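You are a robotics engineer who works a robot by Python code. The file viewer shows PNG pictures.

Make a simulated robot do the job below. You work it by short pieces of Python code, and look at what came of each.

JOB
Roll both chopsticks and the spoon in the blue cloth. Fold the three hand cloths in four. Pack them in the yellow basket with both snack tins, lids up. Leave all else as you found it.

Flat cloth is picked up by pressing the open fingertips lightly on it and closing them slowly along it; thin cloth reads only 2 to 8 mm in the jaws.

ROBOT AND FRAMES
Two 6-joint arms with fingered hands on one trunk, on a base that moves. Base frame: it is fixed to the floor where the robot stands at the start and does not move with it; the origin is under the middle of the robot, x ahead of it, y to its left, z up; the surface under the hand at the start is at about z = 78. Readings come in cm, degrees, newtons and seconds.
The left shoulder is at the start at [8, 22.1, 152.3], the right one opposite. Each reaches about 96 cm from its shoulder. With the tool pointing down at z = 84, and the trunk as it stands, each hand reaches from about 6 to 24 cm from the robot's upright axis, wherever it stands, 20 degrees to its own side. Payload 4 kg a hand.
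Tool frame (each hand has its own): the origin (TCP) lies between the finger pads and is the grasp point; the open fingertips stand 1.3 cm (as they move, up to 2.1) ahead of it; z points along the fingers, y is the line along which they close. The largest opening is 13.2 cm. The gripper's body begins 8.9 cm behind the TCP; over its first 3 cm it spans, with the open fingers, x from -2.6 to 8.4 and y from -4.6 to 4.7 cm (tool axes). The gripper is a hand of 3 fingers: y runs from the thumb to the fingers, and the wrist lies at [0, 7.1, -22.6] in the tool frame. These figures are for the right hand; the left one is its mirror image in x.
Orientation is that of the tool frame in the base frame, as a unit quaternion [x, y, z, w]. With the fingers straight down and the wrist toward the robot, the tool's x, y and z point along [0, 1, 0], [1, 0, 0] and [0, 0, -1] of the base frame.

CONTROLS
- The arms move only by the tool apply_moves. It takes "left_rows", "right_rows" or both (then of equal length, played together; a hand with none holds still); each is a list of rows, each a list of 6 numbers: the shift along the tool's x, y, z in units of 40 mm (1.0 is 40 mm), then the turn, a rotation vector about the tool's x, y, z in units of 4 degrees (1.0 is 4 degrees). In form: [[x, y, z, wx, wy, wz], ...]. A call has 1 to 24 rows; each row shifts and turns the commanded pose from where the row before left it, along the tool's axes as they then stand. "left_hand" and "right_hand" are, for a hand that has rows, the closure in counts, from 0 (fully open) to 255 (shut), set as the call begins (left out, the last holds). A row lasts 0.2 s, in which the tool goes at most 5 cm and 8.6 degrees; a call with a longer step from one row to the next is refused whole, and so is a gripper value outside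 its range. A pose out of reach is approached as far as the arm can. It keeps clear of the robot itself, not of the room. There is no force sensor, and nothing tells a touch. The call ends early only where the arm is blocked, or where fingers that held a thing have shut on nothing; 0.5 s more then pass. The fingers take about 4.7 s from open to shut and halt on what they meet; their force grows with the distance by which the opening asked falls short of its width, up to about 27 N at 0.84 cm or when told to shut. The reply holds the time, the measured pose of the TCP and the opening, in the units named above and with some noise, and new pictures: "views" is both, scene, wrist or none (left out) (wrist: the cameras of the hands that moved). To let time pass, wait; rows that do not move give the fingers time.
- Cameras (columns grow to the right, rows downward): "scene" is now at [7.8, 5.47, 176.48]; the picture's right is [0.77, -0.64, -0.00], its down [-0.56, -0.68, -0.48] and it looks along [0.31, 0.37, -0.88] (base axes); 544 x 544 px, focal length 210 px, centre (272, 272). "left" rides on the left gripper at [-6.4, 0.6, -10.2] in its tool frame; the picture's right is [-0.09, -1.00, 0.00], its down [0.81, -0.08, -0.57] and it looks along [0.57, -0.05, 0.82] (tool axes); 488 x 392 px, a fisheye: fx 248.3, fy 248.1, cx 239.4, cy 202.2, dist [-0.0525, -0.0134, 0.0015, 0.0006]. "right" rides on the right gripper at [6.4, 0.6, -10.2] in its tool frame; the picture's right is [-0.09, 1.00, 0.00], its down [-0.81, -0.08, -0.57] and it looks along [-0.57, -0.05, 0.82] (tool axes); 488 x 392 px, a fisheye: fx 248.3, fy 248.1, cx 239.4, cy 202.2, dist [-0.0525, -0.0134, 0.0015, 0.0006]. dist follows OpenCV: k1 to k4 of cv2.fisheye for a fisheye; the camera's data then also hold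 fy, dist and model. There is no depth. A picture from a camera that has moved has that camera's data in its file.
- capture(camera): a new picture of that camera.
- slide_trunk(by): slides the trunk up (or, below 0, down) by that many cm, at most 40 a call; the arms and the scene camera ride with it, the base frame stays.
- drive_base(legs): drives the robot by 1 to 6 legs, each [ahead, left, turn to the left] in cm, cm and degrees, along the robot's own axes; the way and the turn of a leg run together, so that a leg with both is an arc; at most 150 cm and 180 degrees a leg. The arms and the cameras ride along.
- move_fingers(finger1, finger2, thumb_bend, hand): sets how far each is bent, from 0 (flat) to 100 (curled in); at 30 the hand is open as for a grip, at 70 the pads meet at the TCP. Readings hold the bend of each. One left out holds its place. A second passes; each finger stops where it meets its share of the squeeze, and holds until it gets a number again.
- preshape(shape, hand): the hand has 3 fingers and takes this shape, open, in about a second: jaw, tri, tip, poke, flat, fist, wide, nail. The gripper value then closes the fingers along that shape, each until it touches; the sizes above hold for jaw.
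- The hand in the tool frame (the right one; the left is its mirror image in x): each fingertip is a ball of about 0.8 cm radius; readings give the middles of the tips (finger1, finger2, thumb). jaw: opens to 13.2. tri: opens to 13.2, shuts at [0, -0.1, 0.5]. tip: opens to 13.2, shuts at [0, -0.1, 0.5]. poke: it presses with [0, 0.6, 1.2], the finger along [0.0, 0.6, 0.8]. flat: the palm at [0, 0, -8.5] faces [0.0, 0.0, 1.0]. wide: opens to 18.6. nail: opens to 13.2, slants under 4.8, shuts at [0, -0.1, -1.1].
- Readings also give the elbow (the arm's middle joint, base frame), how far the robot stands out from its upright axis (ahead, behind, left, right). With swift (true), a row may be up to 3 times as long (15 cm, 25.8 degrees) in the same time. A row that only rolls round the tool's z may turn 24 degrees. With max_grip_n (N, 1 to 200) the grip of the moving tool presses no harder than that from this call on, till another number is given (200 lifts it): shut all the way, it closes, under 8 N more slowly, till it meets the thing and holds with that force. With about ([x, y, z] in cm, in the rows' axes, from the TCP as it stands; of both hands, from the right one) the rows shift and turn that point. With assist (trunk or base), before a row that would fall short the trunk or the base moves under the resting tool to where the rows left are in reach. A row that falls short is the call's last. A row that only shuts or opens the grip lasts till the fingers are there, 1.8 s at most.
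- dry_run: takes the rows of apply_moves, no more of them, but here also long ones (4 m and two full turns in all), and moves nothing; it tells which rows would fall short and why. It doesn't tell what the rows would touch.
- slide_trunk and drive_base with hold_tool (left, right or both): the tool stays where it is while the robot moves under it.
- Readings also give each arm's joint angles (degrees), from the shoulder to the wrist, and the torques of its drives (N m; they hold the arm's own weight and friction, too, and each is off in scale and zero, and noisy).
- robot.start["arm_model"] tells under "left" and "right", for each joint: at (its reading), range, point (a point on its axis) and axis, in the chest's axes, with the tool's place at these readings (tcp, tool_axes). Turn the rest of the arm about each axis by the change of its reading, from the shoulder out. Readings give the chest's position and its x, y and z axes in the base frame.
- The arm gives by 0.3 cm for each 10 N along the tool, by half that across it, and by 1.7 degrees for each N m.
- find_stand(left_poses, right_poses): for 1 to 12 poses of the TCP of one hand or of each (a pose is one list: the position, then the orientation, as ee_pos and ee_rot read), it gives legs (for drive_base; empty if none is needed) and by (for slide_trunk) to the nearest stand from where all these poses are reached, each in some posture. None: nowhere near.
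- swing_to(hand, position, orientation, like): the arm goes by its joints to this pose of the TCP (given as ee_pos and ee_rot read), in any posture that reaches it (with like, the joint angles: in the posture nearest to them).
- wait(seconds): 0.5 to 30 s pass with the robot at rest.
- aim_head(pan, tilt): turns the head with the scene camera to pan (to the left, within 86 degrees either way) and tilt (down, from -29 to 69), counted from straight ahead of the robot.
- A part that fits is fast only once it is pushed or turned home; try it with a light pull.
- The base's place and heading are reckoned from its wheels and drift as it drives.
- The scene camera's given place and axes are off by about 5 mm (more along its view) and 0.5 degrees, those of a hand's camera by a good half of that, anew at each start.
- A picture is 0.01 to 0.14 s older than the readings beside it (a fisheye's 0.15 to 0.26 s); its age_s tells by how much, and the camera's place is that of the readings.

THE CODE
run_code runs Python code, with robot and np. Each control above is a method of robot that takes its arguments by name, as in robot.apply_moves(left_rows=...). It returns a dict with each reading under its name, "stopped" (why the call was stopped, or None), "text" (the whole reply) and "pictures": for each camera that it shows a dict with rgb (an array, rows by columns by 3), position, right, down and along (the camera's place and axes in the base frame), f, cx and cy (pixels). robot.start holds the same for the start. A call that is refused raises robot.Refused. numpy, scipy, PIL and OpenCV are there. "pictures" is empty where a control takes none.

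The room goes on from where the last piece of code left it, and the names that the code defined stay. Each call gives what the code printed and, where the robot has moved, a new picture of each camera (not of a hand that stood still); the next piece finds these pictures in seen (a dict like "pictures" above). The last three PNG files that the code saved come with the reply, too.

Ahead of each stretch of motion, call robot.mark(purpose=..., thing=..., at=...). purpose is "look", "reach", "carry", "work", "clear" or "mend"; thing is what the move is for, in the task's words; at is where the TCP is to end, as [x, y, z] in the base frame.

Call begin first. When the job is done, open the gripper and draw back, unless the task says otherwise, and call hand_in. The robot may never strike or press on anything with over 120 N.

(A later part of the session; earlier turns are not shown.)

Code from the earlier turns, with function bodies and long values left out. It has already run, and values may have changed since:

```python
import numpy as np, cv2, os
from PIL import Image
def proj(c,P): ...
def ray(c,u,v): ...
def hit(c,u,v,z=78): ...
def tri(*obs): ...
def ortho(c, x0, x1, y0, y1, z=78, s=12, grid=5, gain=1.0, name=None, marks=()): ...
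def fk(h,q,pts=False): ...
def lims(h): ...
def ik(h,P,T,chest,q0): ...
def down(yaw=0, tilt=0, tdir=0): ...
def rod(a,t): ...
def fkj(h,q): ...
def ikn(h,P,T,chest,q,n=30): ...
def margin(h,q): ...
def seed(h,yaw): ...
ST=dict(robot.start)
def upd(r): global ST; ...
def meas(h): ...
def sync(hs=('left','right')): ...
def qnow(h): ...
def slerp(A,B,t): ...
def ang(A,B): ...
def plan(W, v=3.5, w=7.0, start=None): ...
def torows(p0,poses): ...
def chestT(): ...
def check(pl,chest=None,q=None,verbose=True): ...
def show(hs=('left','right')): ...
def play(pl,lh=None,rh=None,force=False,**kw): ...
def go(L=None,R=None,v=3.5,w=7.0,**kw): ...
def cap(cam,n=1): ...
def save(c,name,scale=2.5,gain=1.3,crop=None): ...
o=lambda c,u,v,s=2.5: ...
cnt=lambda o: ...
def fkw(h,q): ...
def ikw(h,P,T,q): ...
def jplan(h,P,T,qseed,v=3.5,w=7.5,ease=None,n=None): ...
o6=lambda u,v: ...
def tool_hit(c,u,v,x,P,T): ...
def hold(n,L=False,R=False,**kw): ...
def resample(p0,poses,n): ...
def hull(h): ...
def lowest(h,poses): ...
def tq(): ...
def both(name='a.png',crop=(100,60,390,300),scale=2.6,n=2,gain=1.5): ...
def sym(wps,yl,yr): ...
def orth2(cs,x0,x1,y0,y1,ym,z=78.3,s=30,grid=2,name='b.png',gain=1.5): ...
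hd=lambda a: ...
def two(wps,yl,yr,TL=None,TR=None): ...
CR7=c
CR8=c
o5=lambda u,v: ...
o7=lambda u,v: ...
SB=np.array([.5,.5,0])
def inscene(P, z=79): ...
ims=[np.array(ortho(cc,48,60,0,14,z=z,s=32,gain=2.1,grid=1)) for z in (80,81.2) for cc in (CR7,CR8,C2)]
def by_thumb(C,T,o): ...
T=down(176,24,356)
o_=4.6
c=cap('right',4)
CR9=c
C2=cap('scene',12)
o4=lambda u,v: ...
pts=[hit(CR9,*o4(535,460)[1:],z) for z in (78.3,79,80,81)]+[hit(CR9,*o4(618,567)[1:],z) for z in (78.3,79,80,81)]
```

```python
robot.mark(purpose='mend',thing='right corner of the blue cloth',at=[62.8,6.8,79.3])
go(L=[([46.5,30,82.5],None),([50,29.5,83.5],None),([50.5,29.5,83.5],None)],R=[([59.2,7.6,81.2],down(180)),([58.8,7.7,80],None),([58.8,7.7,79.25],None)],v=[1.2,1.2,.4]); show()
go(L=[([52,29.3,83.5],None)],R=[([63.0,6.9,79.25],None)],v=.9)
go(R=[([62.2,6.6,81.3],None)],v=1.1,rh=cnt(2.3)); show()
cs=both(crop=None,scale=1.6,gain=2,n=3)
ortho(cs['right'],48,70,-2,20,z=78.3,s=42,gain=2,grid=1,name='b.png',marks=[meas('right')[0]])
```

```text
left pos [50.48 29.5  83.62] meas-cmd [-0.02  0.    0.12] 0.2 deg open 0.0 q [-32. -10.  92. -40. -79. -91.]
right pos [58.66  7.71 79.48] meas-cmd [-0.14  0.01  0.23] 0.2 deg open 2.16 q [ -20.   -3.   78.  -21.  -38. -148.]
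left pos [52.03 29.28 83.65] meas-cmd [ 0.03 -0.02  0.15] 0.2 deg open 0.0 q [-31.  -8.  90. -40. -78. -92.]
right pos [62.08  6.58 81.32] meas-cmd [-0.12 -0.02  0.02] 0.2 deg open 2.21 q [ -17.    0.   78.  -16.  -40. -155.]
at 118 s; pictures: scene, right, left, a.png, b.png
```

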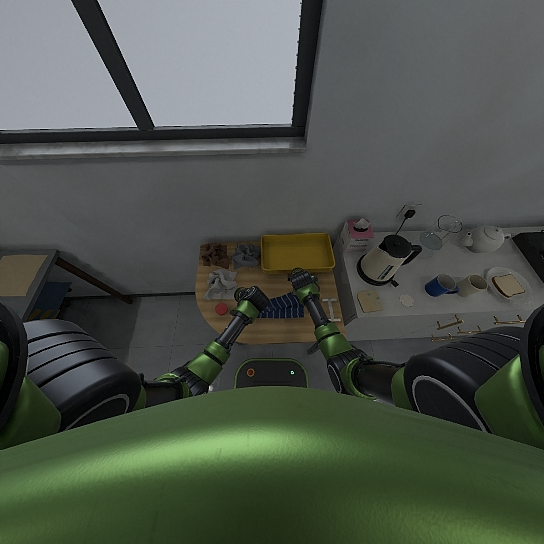

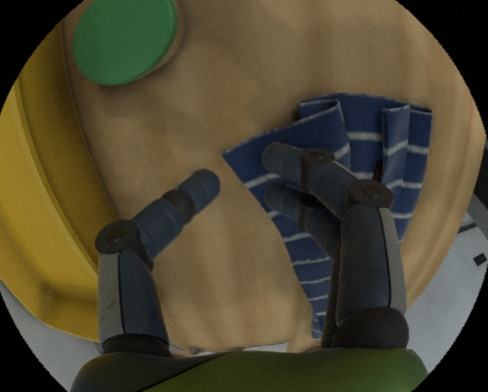

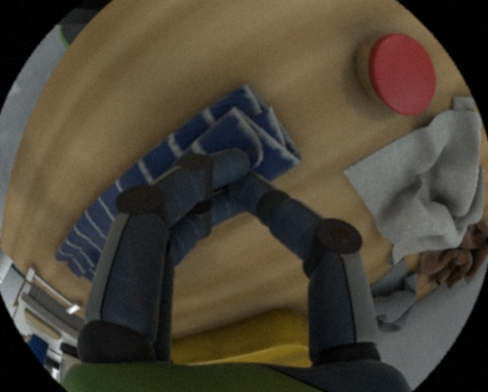

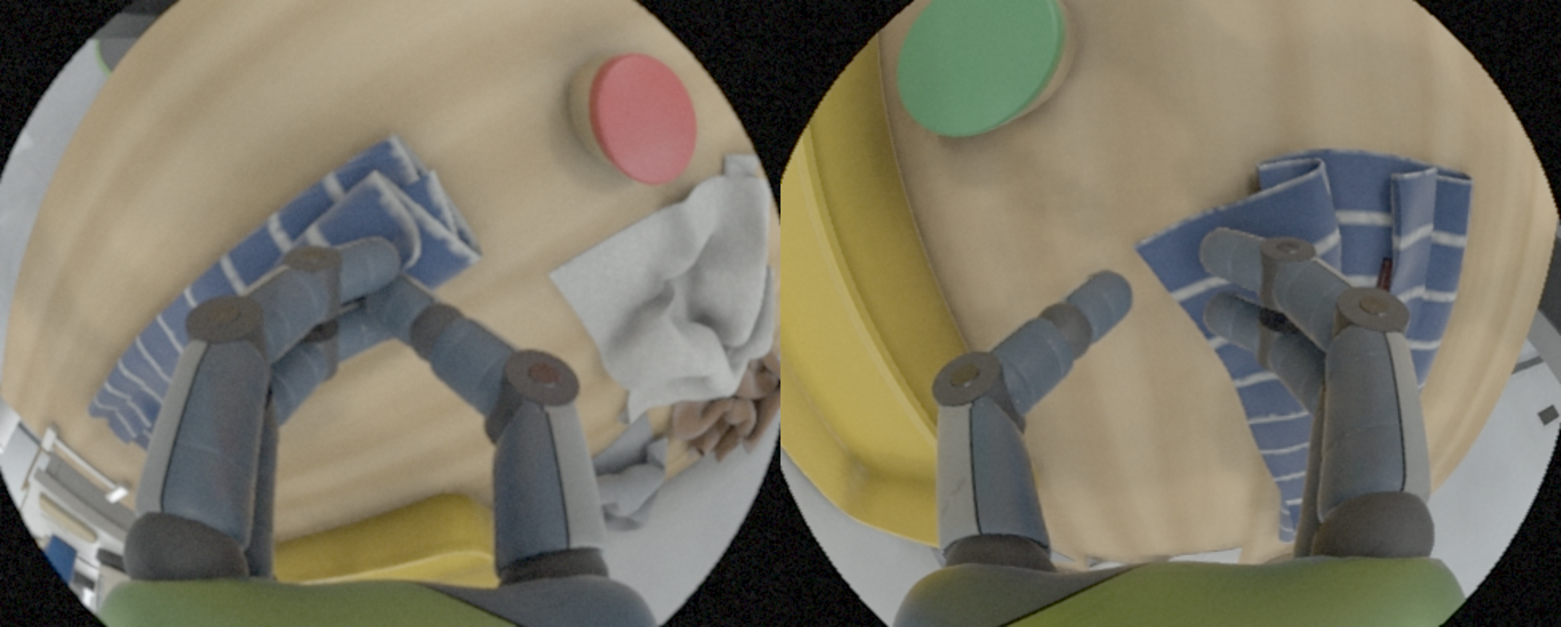

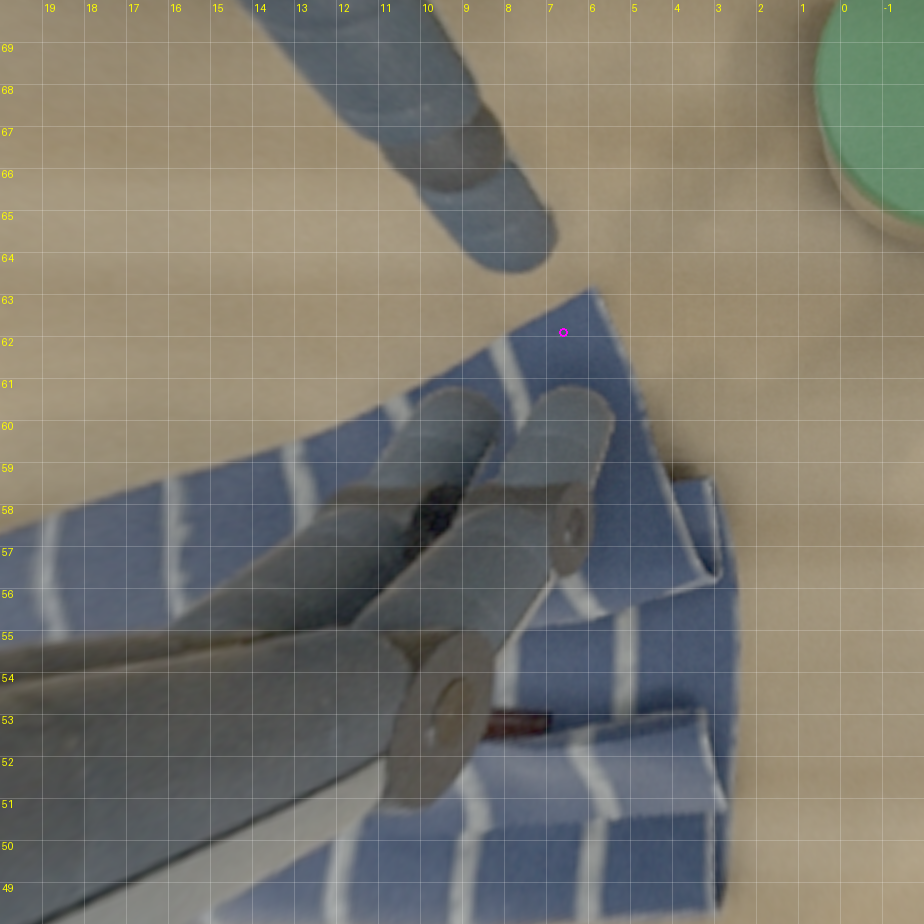

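```python
robot.mark(purpose='mend',thing='right corner of the blue cloth',at=[59.3,7.2,79.3])
go(R=[([60.5,7.2,80.1],None),([60.45,7.2,79.25],None)],v=[1.2,.45])
go(R=[([59.4,7.2,79.25],None)],v=.27,rh=255,max_grip_n=200); show(['right']); print(ST['right_fingertips'])
robot.mark(purpose='work',thing='wrap the blue cloth round the cutlery',at=[42.5,6.2,80.5])
go(L=[([52,29.3,84.2],None),([51.5,29.4,85.8],None),([50.5,29.5,86],None)],R=[([58.8,7.1,80.9],None),([55.5,6.6,85],down(180,8,180)),([50.5,6.2,87.5],down(180,16,180))],v=[.8,1.5,1.8]); show(); print(ST['right_fingertips'])
cs=both(crop=None,scale=1.6,gain=2,n=3)
save(cap('scene',6),'b.png',scale=9,crop=(215,265,335,345),gain=1.9)
```

```text
right pos [59.4   7.25 79.57] meas-cmd [0.   0.05 0.32] 0.3 deg open 0.0 q [ -19.   -2.   77.  -20.  -38. -150.]
[[1.2, 0.51, 0.66], [-1.21, 0.48, 0.65], [-0.02, -0.81, 0.48]]
left pos [50.49 29.43 86.12] meas-cmd [-0.01 -0.07  0.12] 0.3 deg open 0.0 q [-32. -11.  97. -40. -82. -94.]
right pos [50.41  6.12 87.57] meas-cmd [-0.09 -0.08  0.07] 0.2 deg open 0.0 q [ -30.  -26.  106.  -44.  -36. -125.]
[[1.32, 0.32, 0.44], [-1.24, 0.18, 0.53], [0.05, -0.6, 0.34]]
at 124 s; pictures: scene, right, left, a.png, b.png
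```

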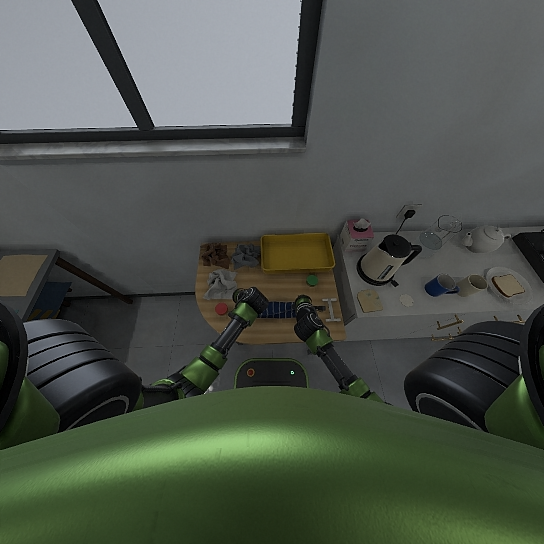

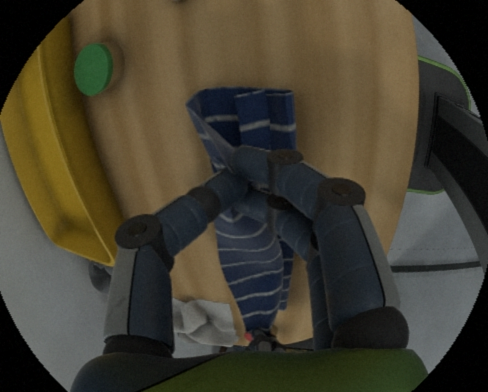

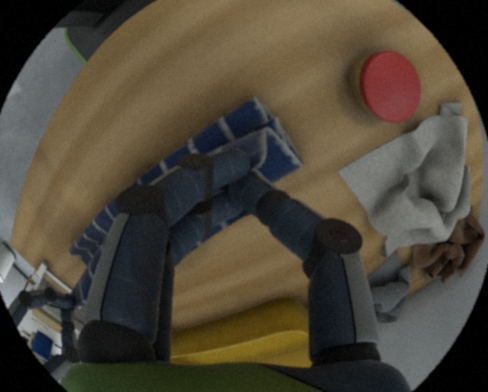

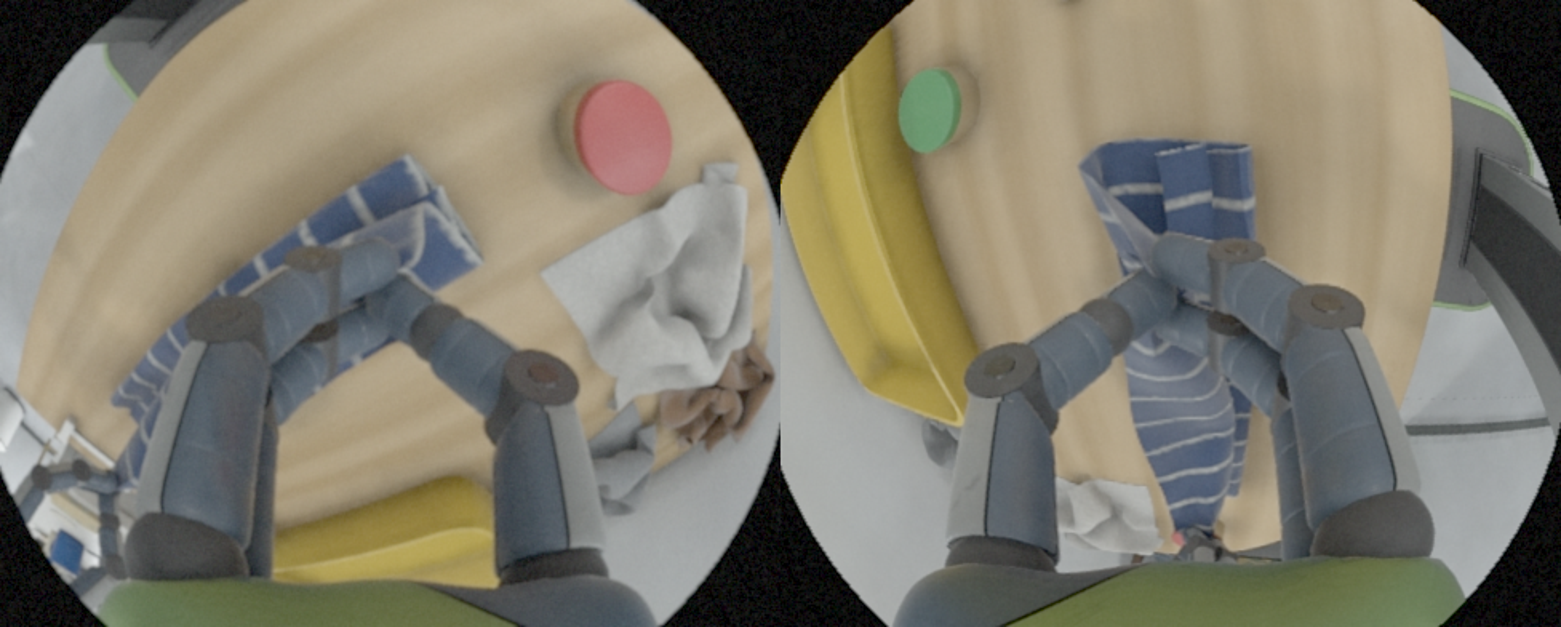

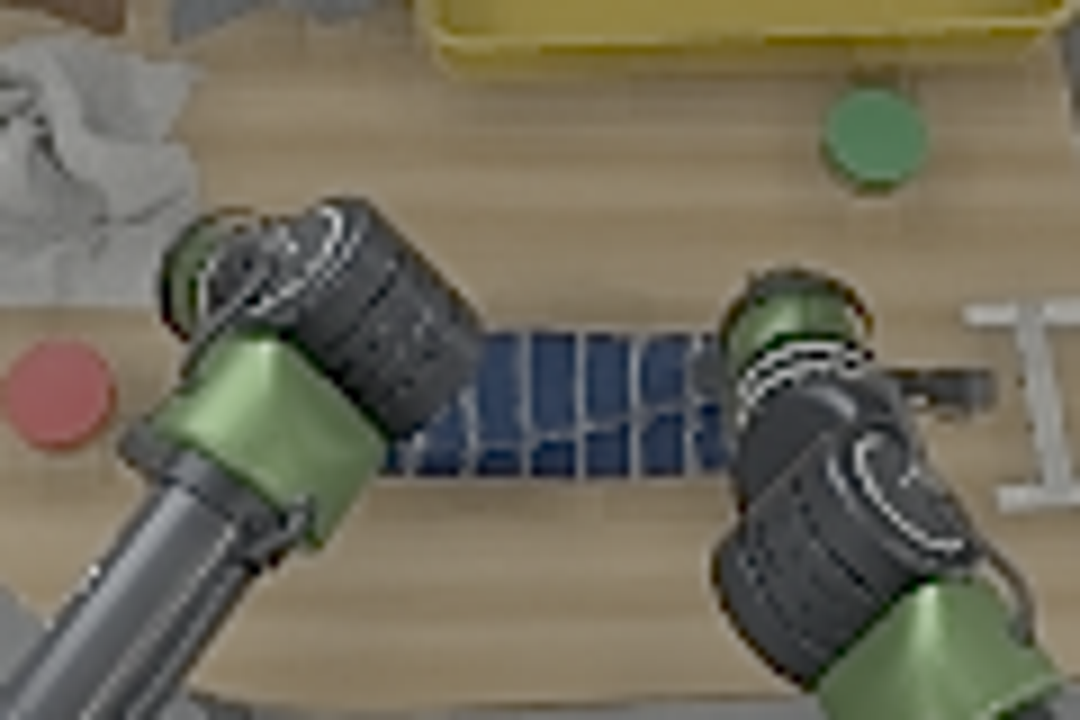

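```python
go(L=[([48.5,30.1,85.6],None),([46,30.2,83.3],None)],R=[([47,5.6,86.5],down(180,22,180)),([44,5.5,83.6],down(180,28,180))],v=1.3,lh=255,rh=255); show(); print(ST['left_fingertips'],ST['right_fingertips'])
cs=both(crop=None,scale=1.6,gain=2,n=3)
save(cap('scene',6),'b.png',scale=9,crop=(215,275,335,355),gain=1.9)
```

```text
left pos [46.05 30.16 83.43] meas-cmd [ 0.05 -0.04  0.13] 0.3 deg open 0.0 q [-36. -16.  97. -41. -80. -87.]
right pos [43.9   5.41 83.67] meas-cmd [-0.1  -0.09  0.07] 0.3 deg open 0.0 q [-52. -33.  97. -83. -48. -74.]
[[-1.24, 0.37, 0.59], [1.19, 0.29, 0.65], [0.06, -0.29, 0.33]] [[1.32, 0.32, 0.44], [-1.24, 0.18, 0.53], [0.05, -0.6, 0.34]]
at 130 s; pictures: scene, right, left, a.png, b.png
```

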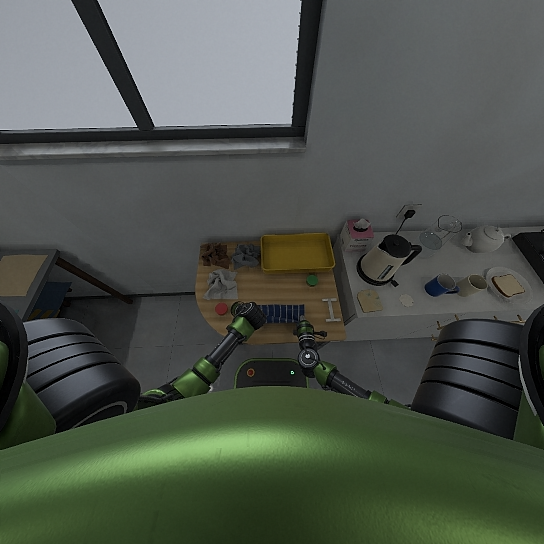

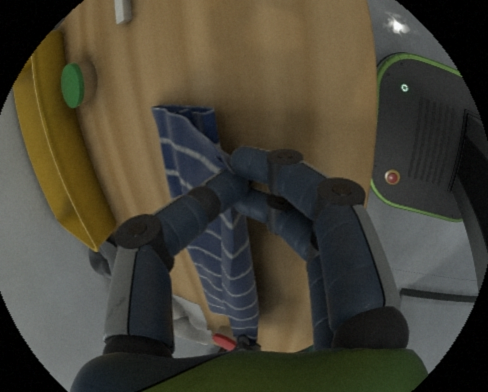

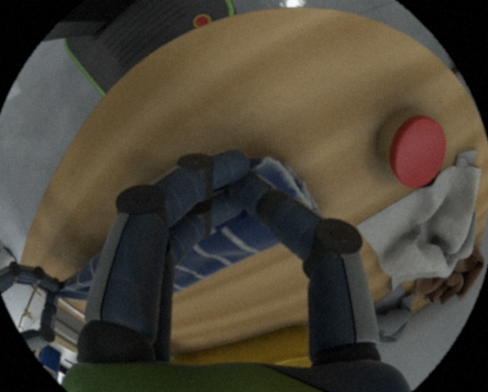

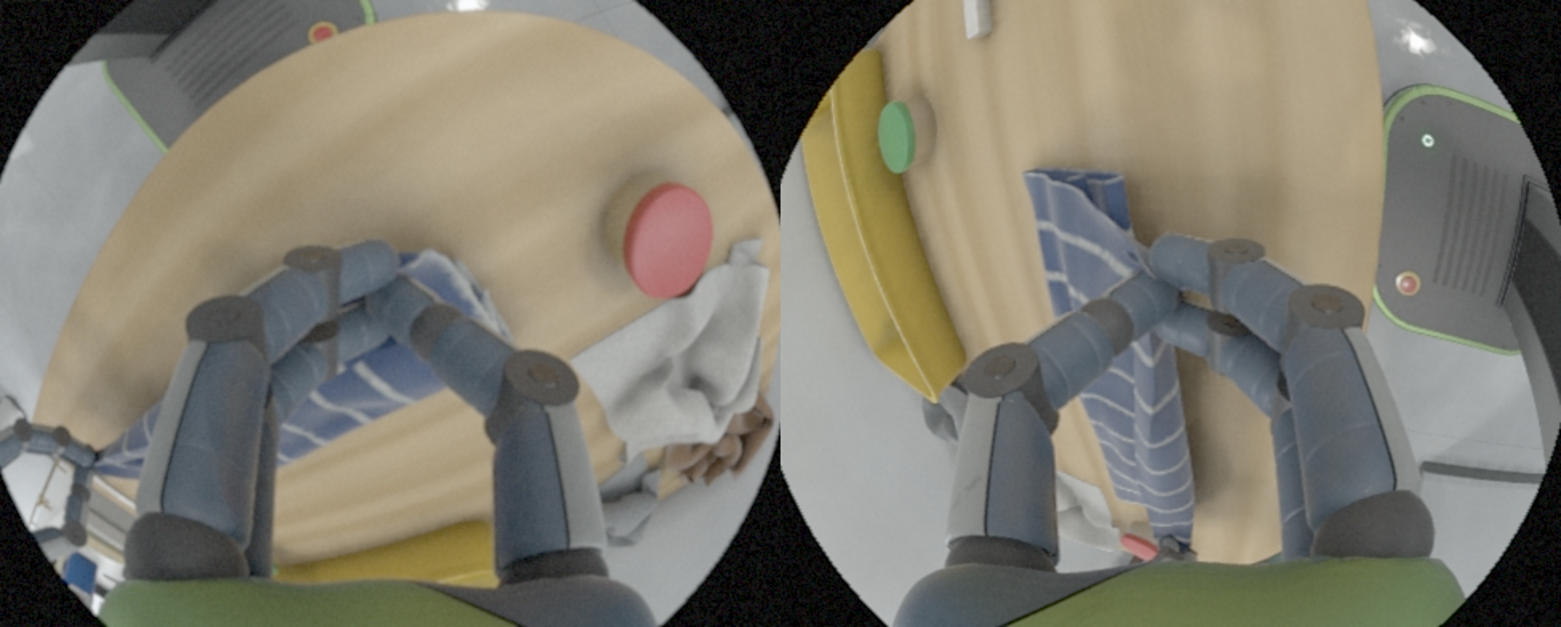

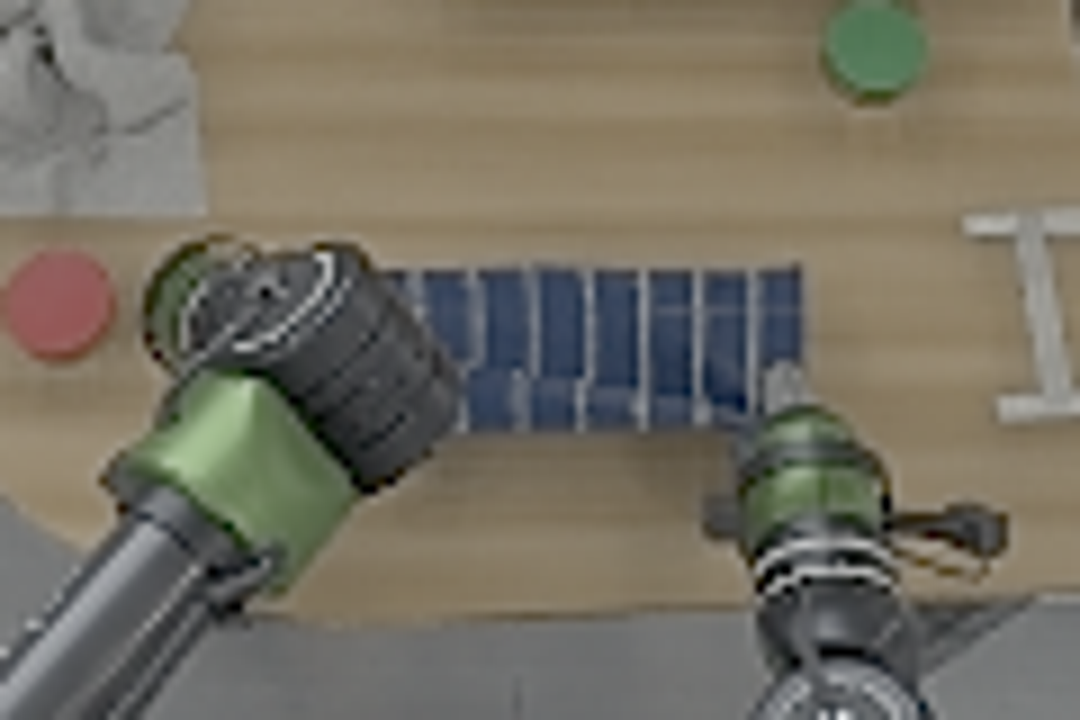

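```python
go(L=[([44.6,30.2,81.6],None),([43.8,30.2,80.3],None)],R=[([42,5.6,81.8],down(180,24,180)),([40.9,5.7,80.4],down(180,20,180))],v=[1.2,.7]); show(); print(ST['left_fingertips'],ST['right_fingertips'])
cs=both(crop=None,scale=1.6,gain=2,n=3)
ortho(cap('scene',8),34,62,-4,38,s=28,gain=2,name='b.png',z=79,grid=2)
```

```text
left pos [43.83 30.17 80.44] meas-cmd [ 0.03 -0.03  0.14] 0.2 deg open 0.0 q [-39. -17.  92. -41. -78. -81.]
right pos [40.77  5.58 80.52] meas-cmd [-0.13 -0.12  0.12] 0.2 deg open 0.0 q [-55. -33.  95. -73. -48. -79.]
[[-1.24, 0.37, 0.59], [1.19, 0.29, 0.65], [0.06, -0.29, 0.33]] [[1.32, 0.32, 0.44], [-1.24, 0.18, 0.53], [0.05, -0.6, 0.34]]
at 136 s; pictures: scene, right, left, a.png, b.png
```

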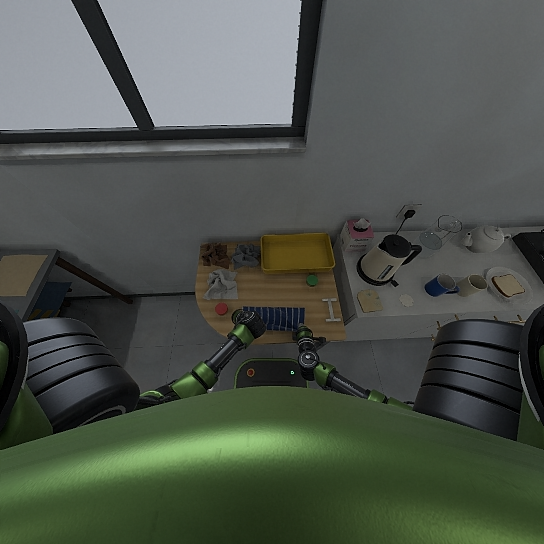

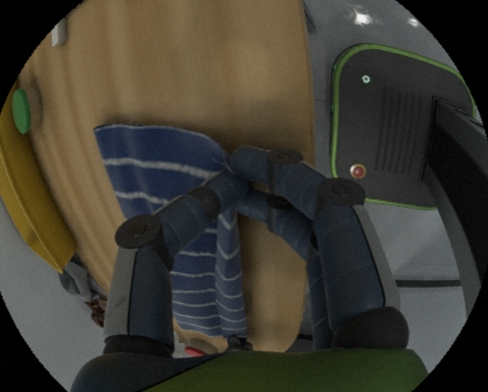

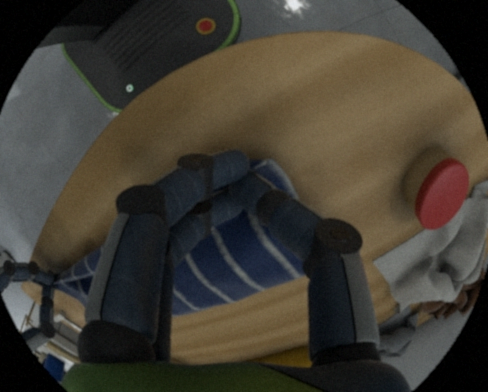

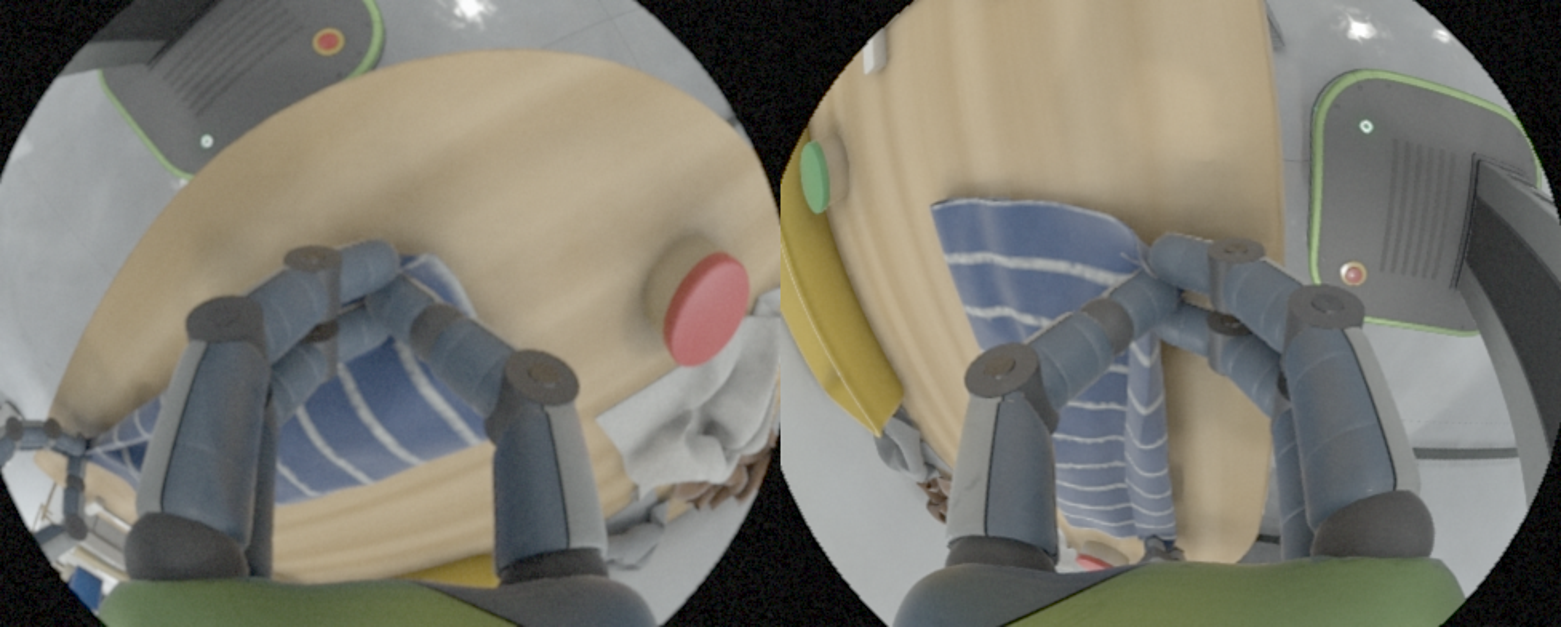

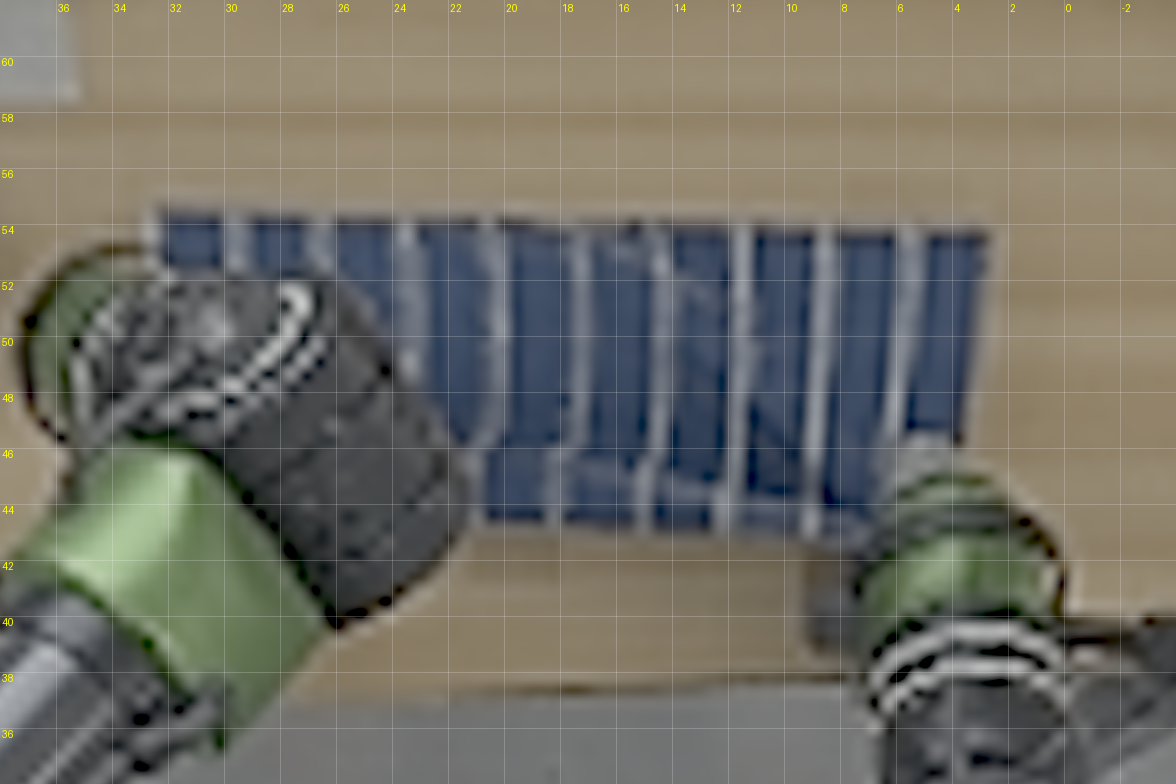

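```python
robot.mark(purpose='clear',thing='tail of the blue cloth',at=[41,5.7,83])
hold(1,L=True,R=True,lh=cnt(1.6),rh=cnt(1.6))
go(L=[([42.8,30.8,81.2],None),([42.5,32,84],None)],R=[([39.6,5.5,80.9],None),([39.5,5.8,83.5],down(180,16,180))],v=[.8,1.5],lh=cnt(2.6),rh=cnt(2.6))
robot.mark(purpose='reach',thing='the cutlery roll',at=[50.7,18,79.8])
pl=plan({'left':[([50,42,92],down(-140))],'right':[([50.6,17.5,85],down(180))]},v=2.6); check(pl); play(pl,rh=cnt(7)); show()
cs=both(crop=None,scale=1.6,gain=2,n=4); CL3=cs['left']
ortho(cs['right'],36,60,-2,36,z=79,s=34,gain=2,grid=2,name='b.png',marks=[meas('right')[0]])
```

```text
check left 7 rows; margins [ 75.  43.  33. 124.  37.  43.] err 0.00 max dq 6 end q [  -6.  -20.  114.  -30.  -67. -129.]
 check right 7 rows; margins [ 56.  34.  44. 107.  58.  45.] err 0.01 max dq 9 end q [ -42.   -8.   92.  -31.  -57. -127.]
left pos [49.98 41.94 92.04] meas-cmd [-0.02 -0.06  0.04] 0.2 deg open 2.66 q [  -7.  -21.  115.  -31.  -68. -128.]
right pos [50.47 17.47 85.04] meas-cmd [-0.13 -0.03  0.04] 0.3 deg open 6.98 q [ -42.   -9.   93.  -31.  -57. -128.]
at 142 s; pictures: scene, right, left, a.png, b.png
```

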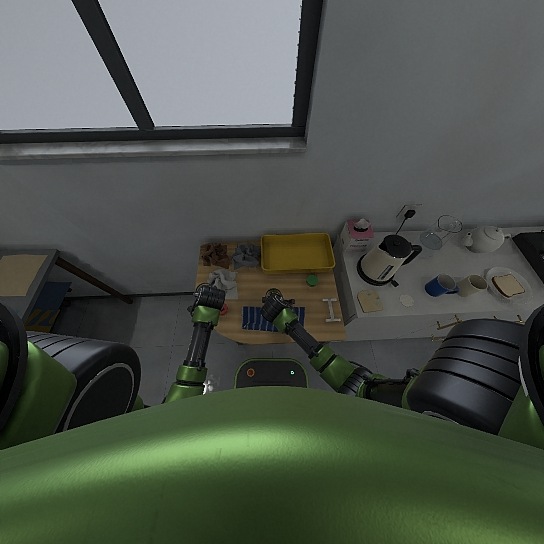

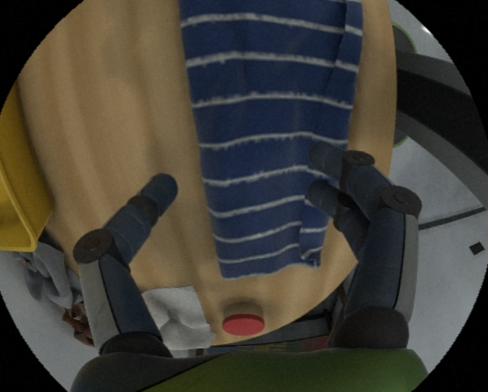

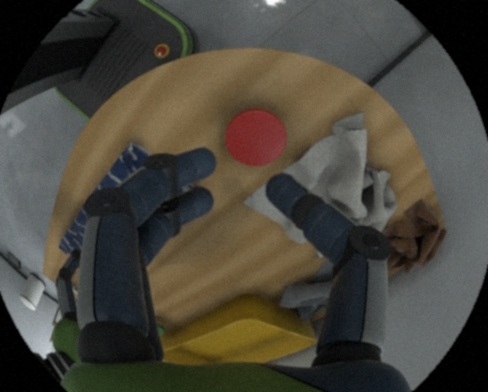

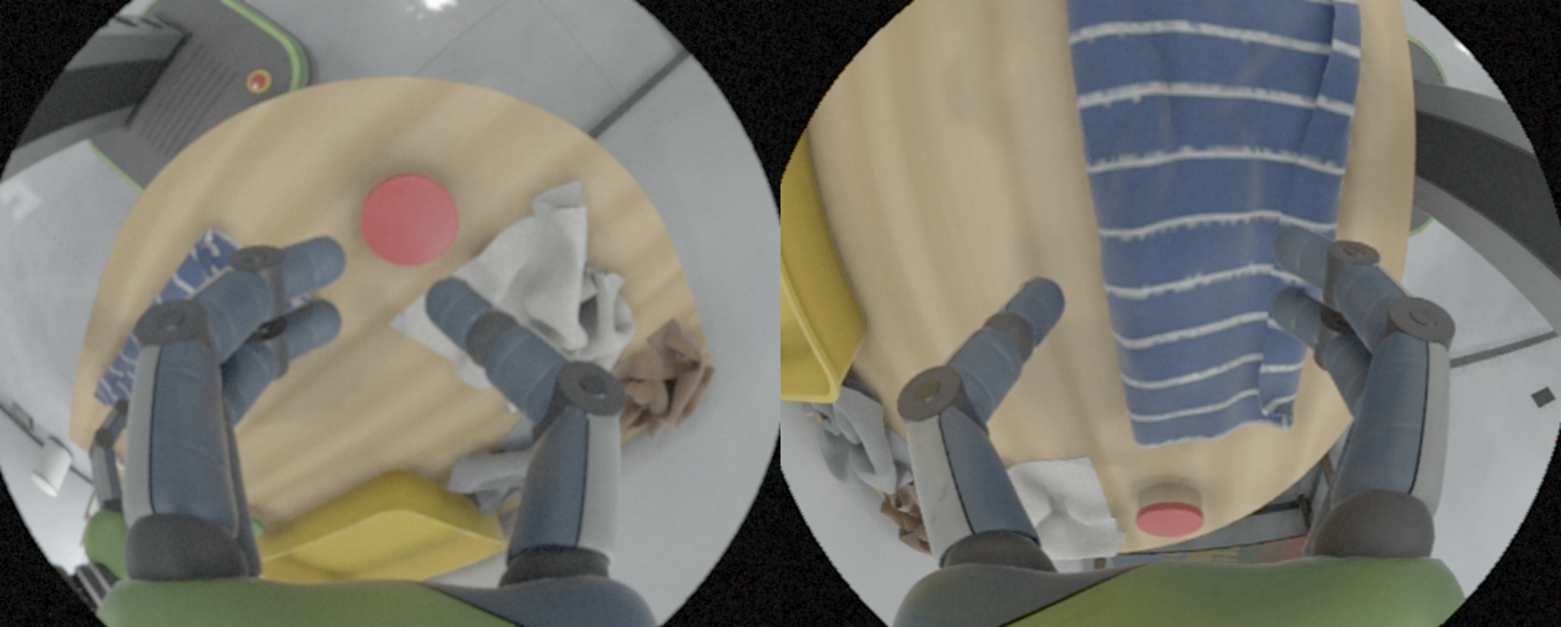

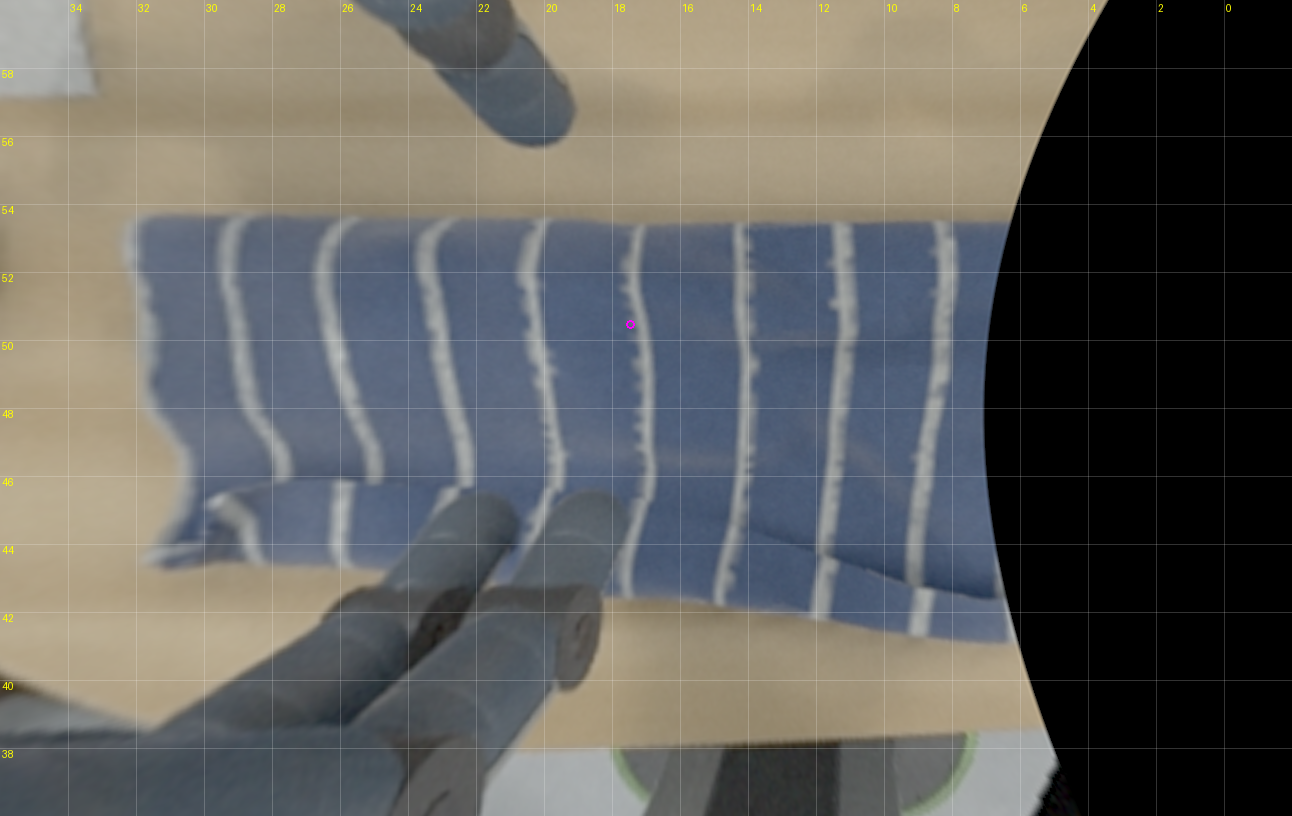

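```python
go(R=[([50.85,17,81.2],None),([50.85,17,79.55],None)],v=[1.6,.6],rh=cnt(6.2)); show(['right'])
robot.mark(purpose='work',thing='roll the bundle onto the tail of the blue cloth',at=[52,5.5,80.5])
hold(1,R=True,rh=255,max_grip_n=16); show(['right']); print(ST['right_fingertips'])
go(R=[([50.8,17,81.2],None),([50.5,17,83],None)],v=[.8,1.0]); show(['right']); print(ST['right_fingertips'])
cs=both(crop=None,scale=1.6,gain=2,n=3)
ortho(cap('scene',6),34,62,-4,38,s=28,gain=2,name='b.png',z=82,grid=2)
```

```text
right pos [50.69 16.95 79.6 ] meas-cmd [-0.16 -0.05  0.05] 0.3 deg open 6.22 q [ -41.   -6.   82.  -34.  -48. -122.]
right pos [50.66 16.98 79.65] meas-cmd [-0.19 -0.02  0.1 ] 0.3 deg open 0.77 q [ -41.   -6.   82.  -34.  -49. -122.]
[[1.16, 1.03, 0.44], [-1.22, 1.14, 0.38], [-0.03, -0.83, 0.27]]
right pos [50.33 16.96 83.02] meas-cmd [-0.17 -0.04  0.02] 0.3 deg open 0.43 q [ -42.   -9.   90.  -32.  -54. -126.]
[[1.2, 0.93, 0.4], [-1.21, 0.97, 0.45], [0.09, -0.45, 0.03]]
at 149 s; pictures: scene, right, a.png, b.png
```

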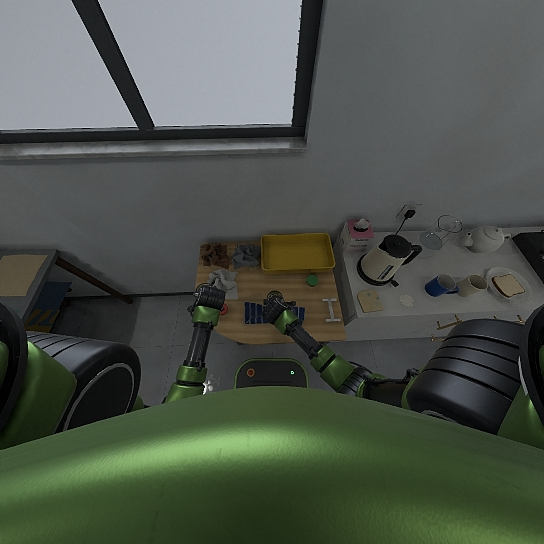

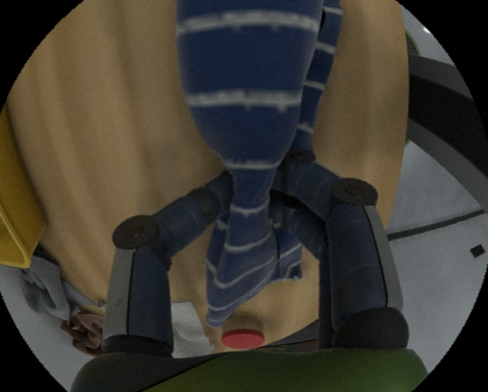

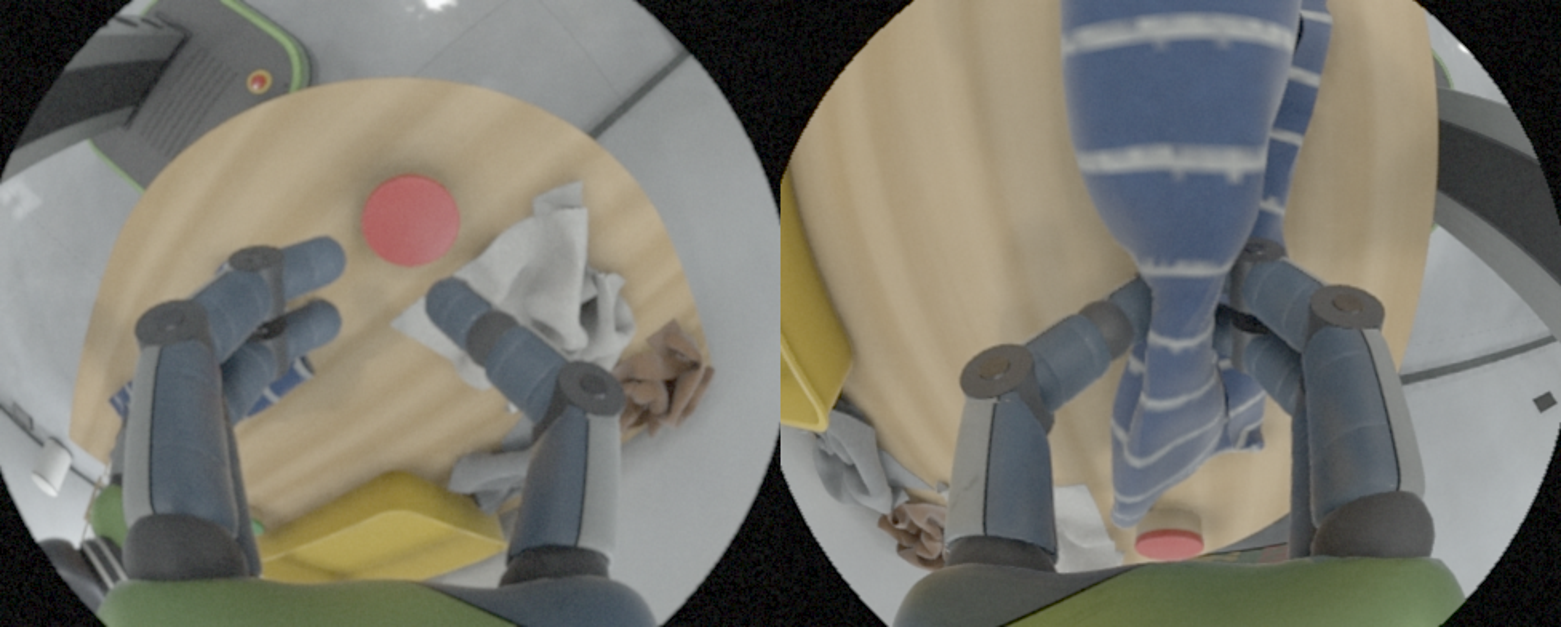

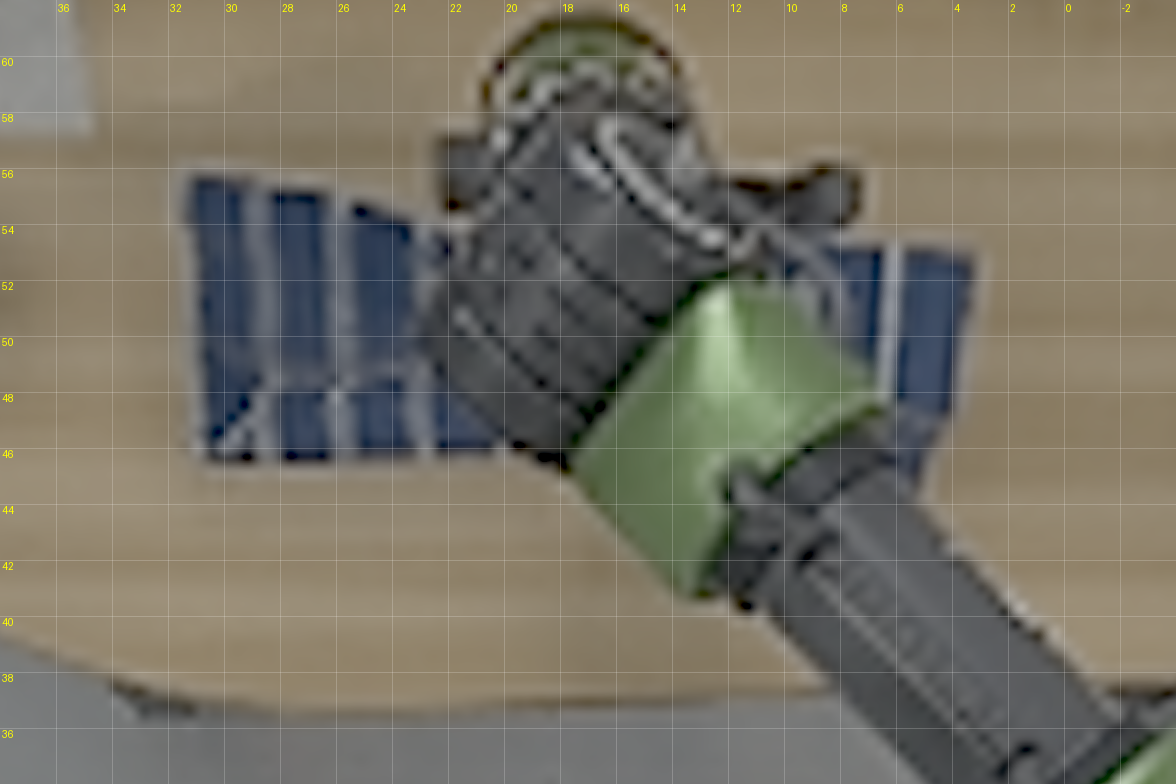

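```python
cl=cap('left',6); cr=cap('right',6); sc=cap('scene',10)
save(cl,'a.png',scale=7,crop=(50,150,230,310),gain=2.2)
save(cr,'b.png',scale=4,crop=(140,0,370,360),gain=2.2)
save(sc,'c.png',scale=12,crop=(232,282,322,342),gain=2.0)
```

```text
at 150 s; pictures: a.png, b.png, c.png
```

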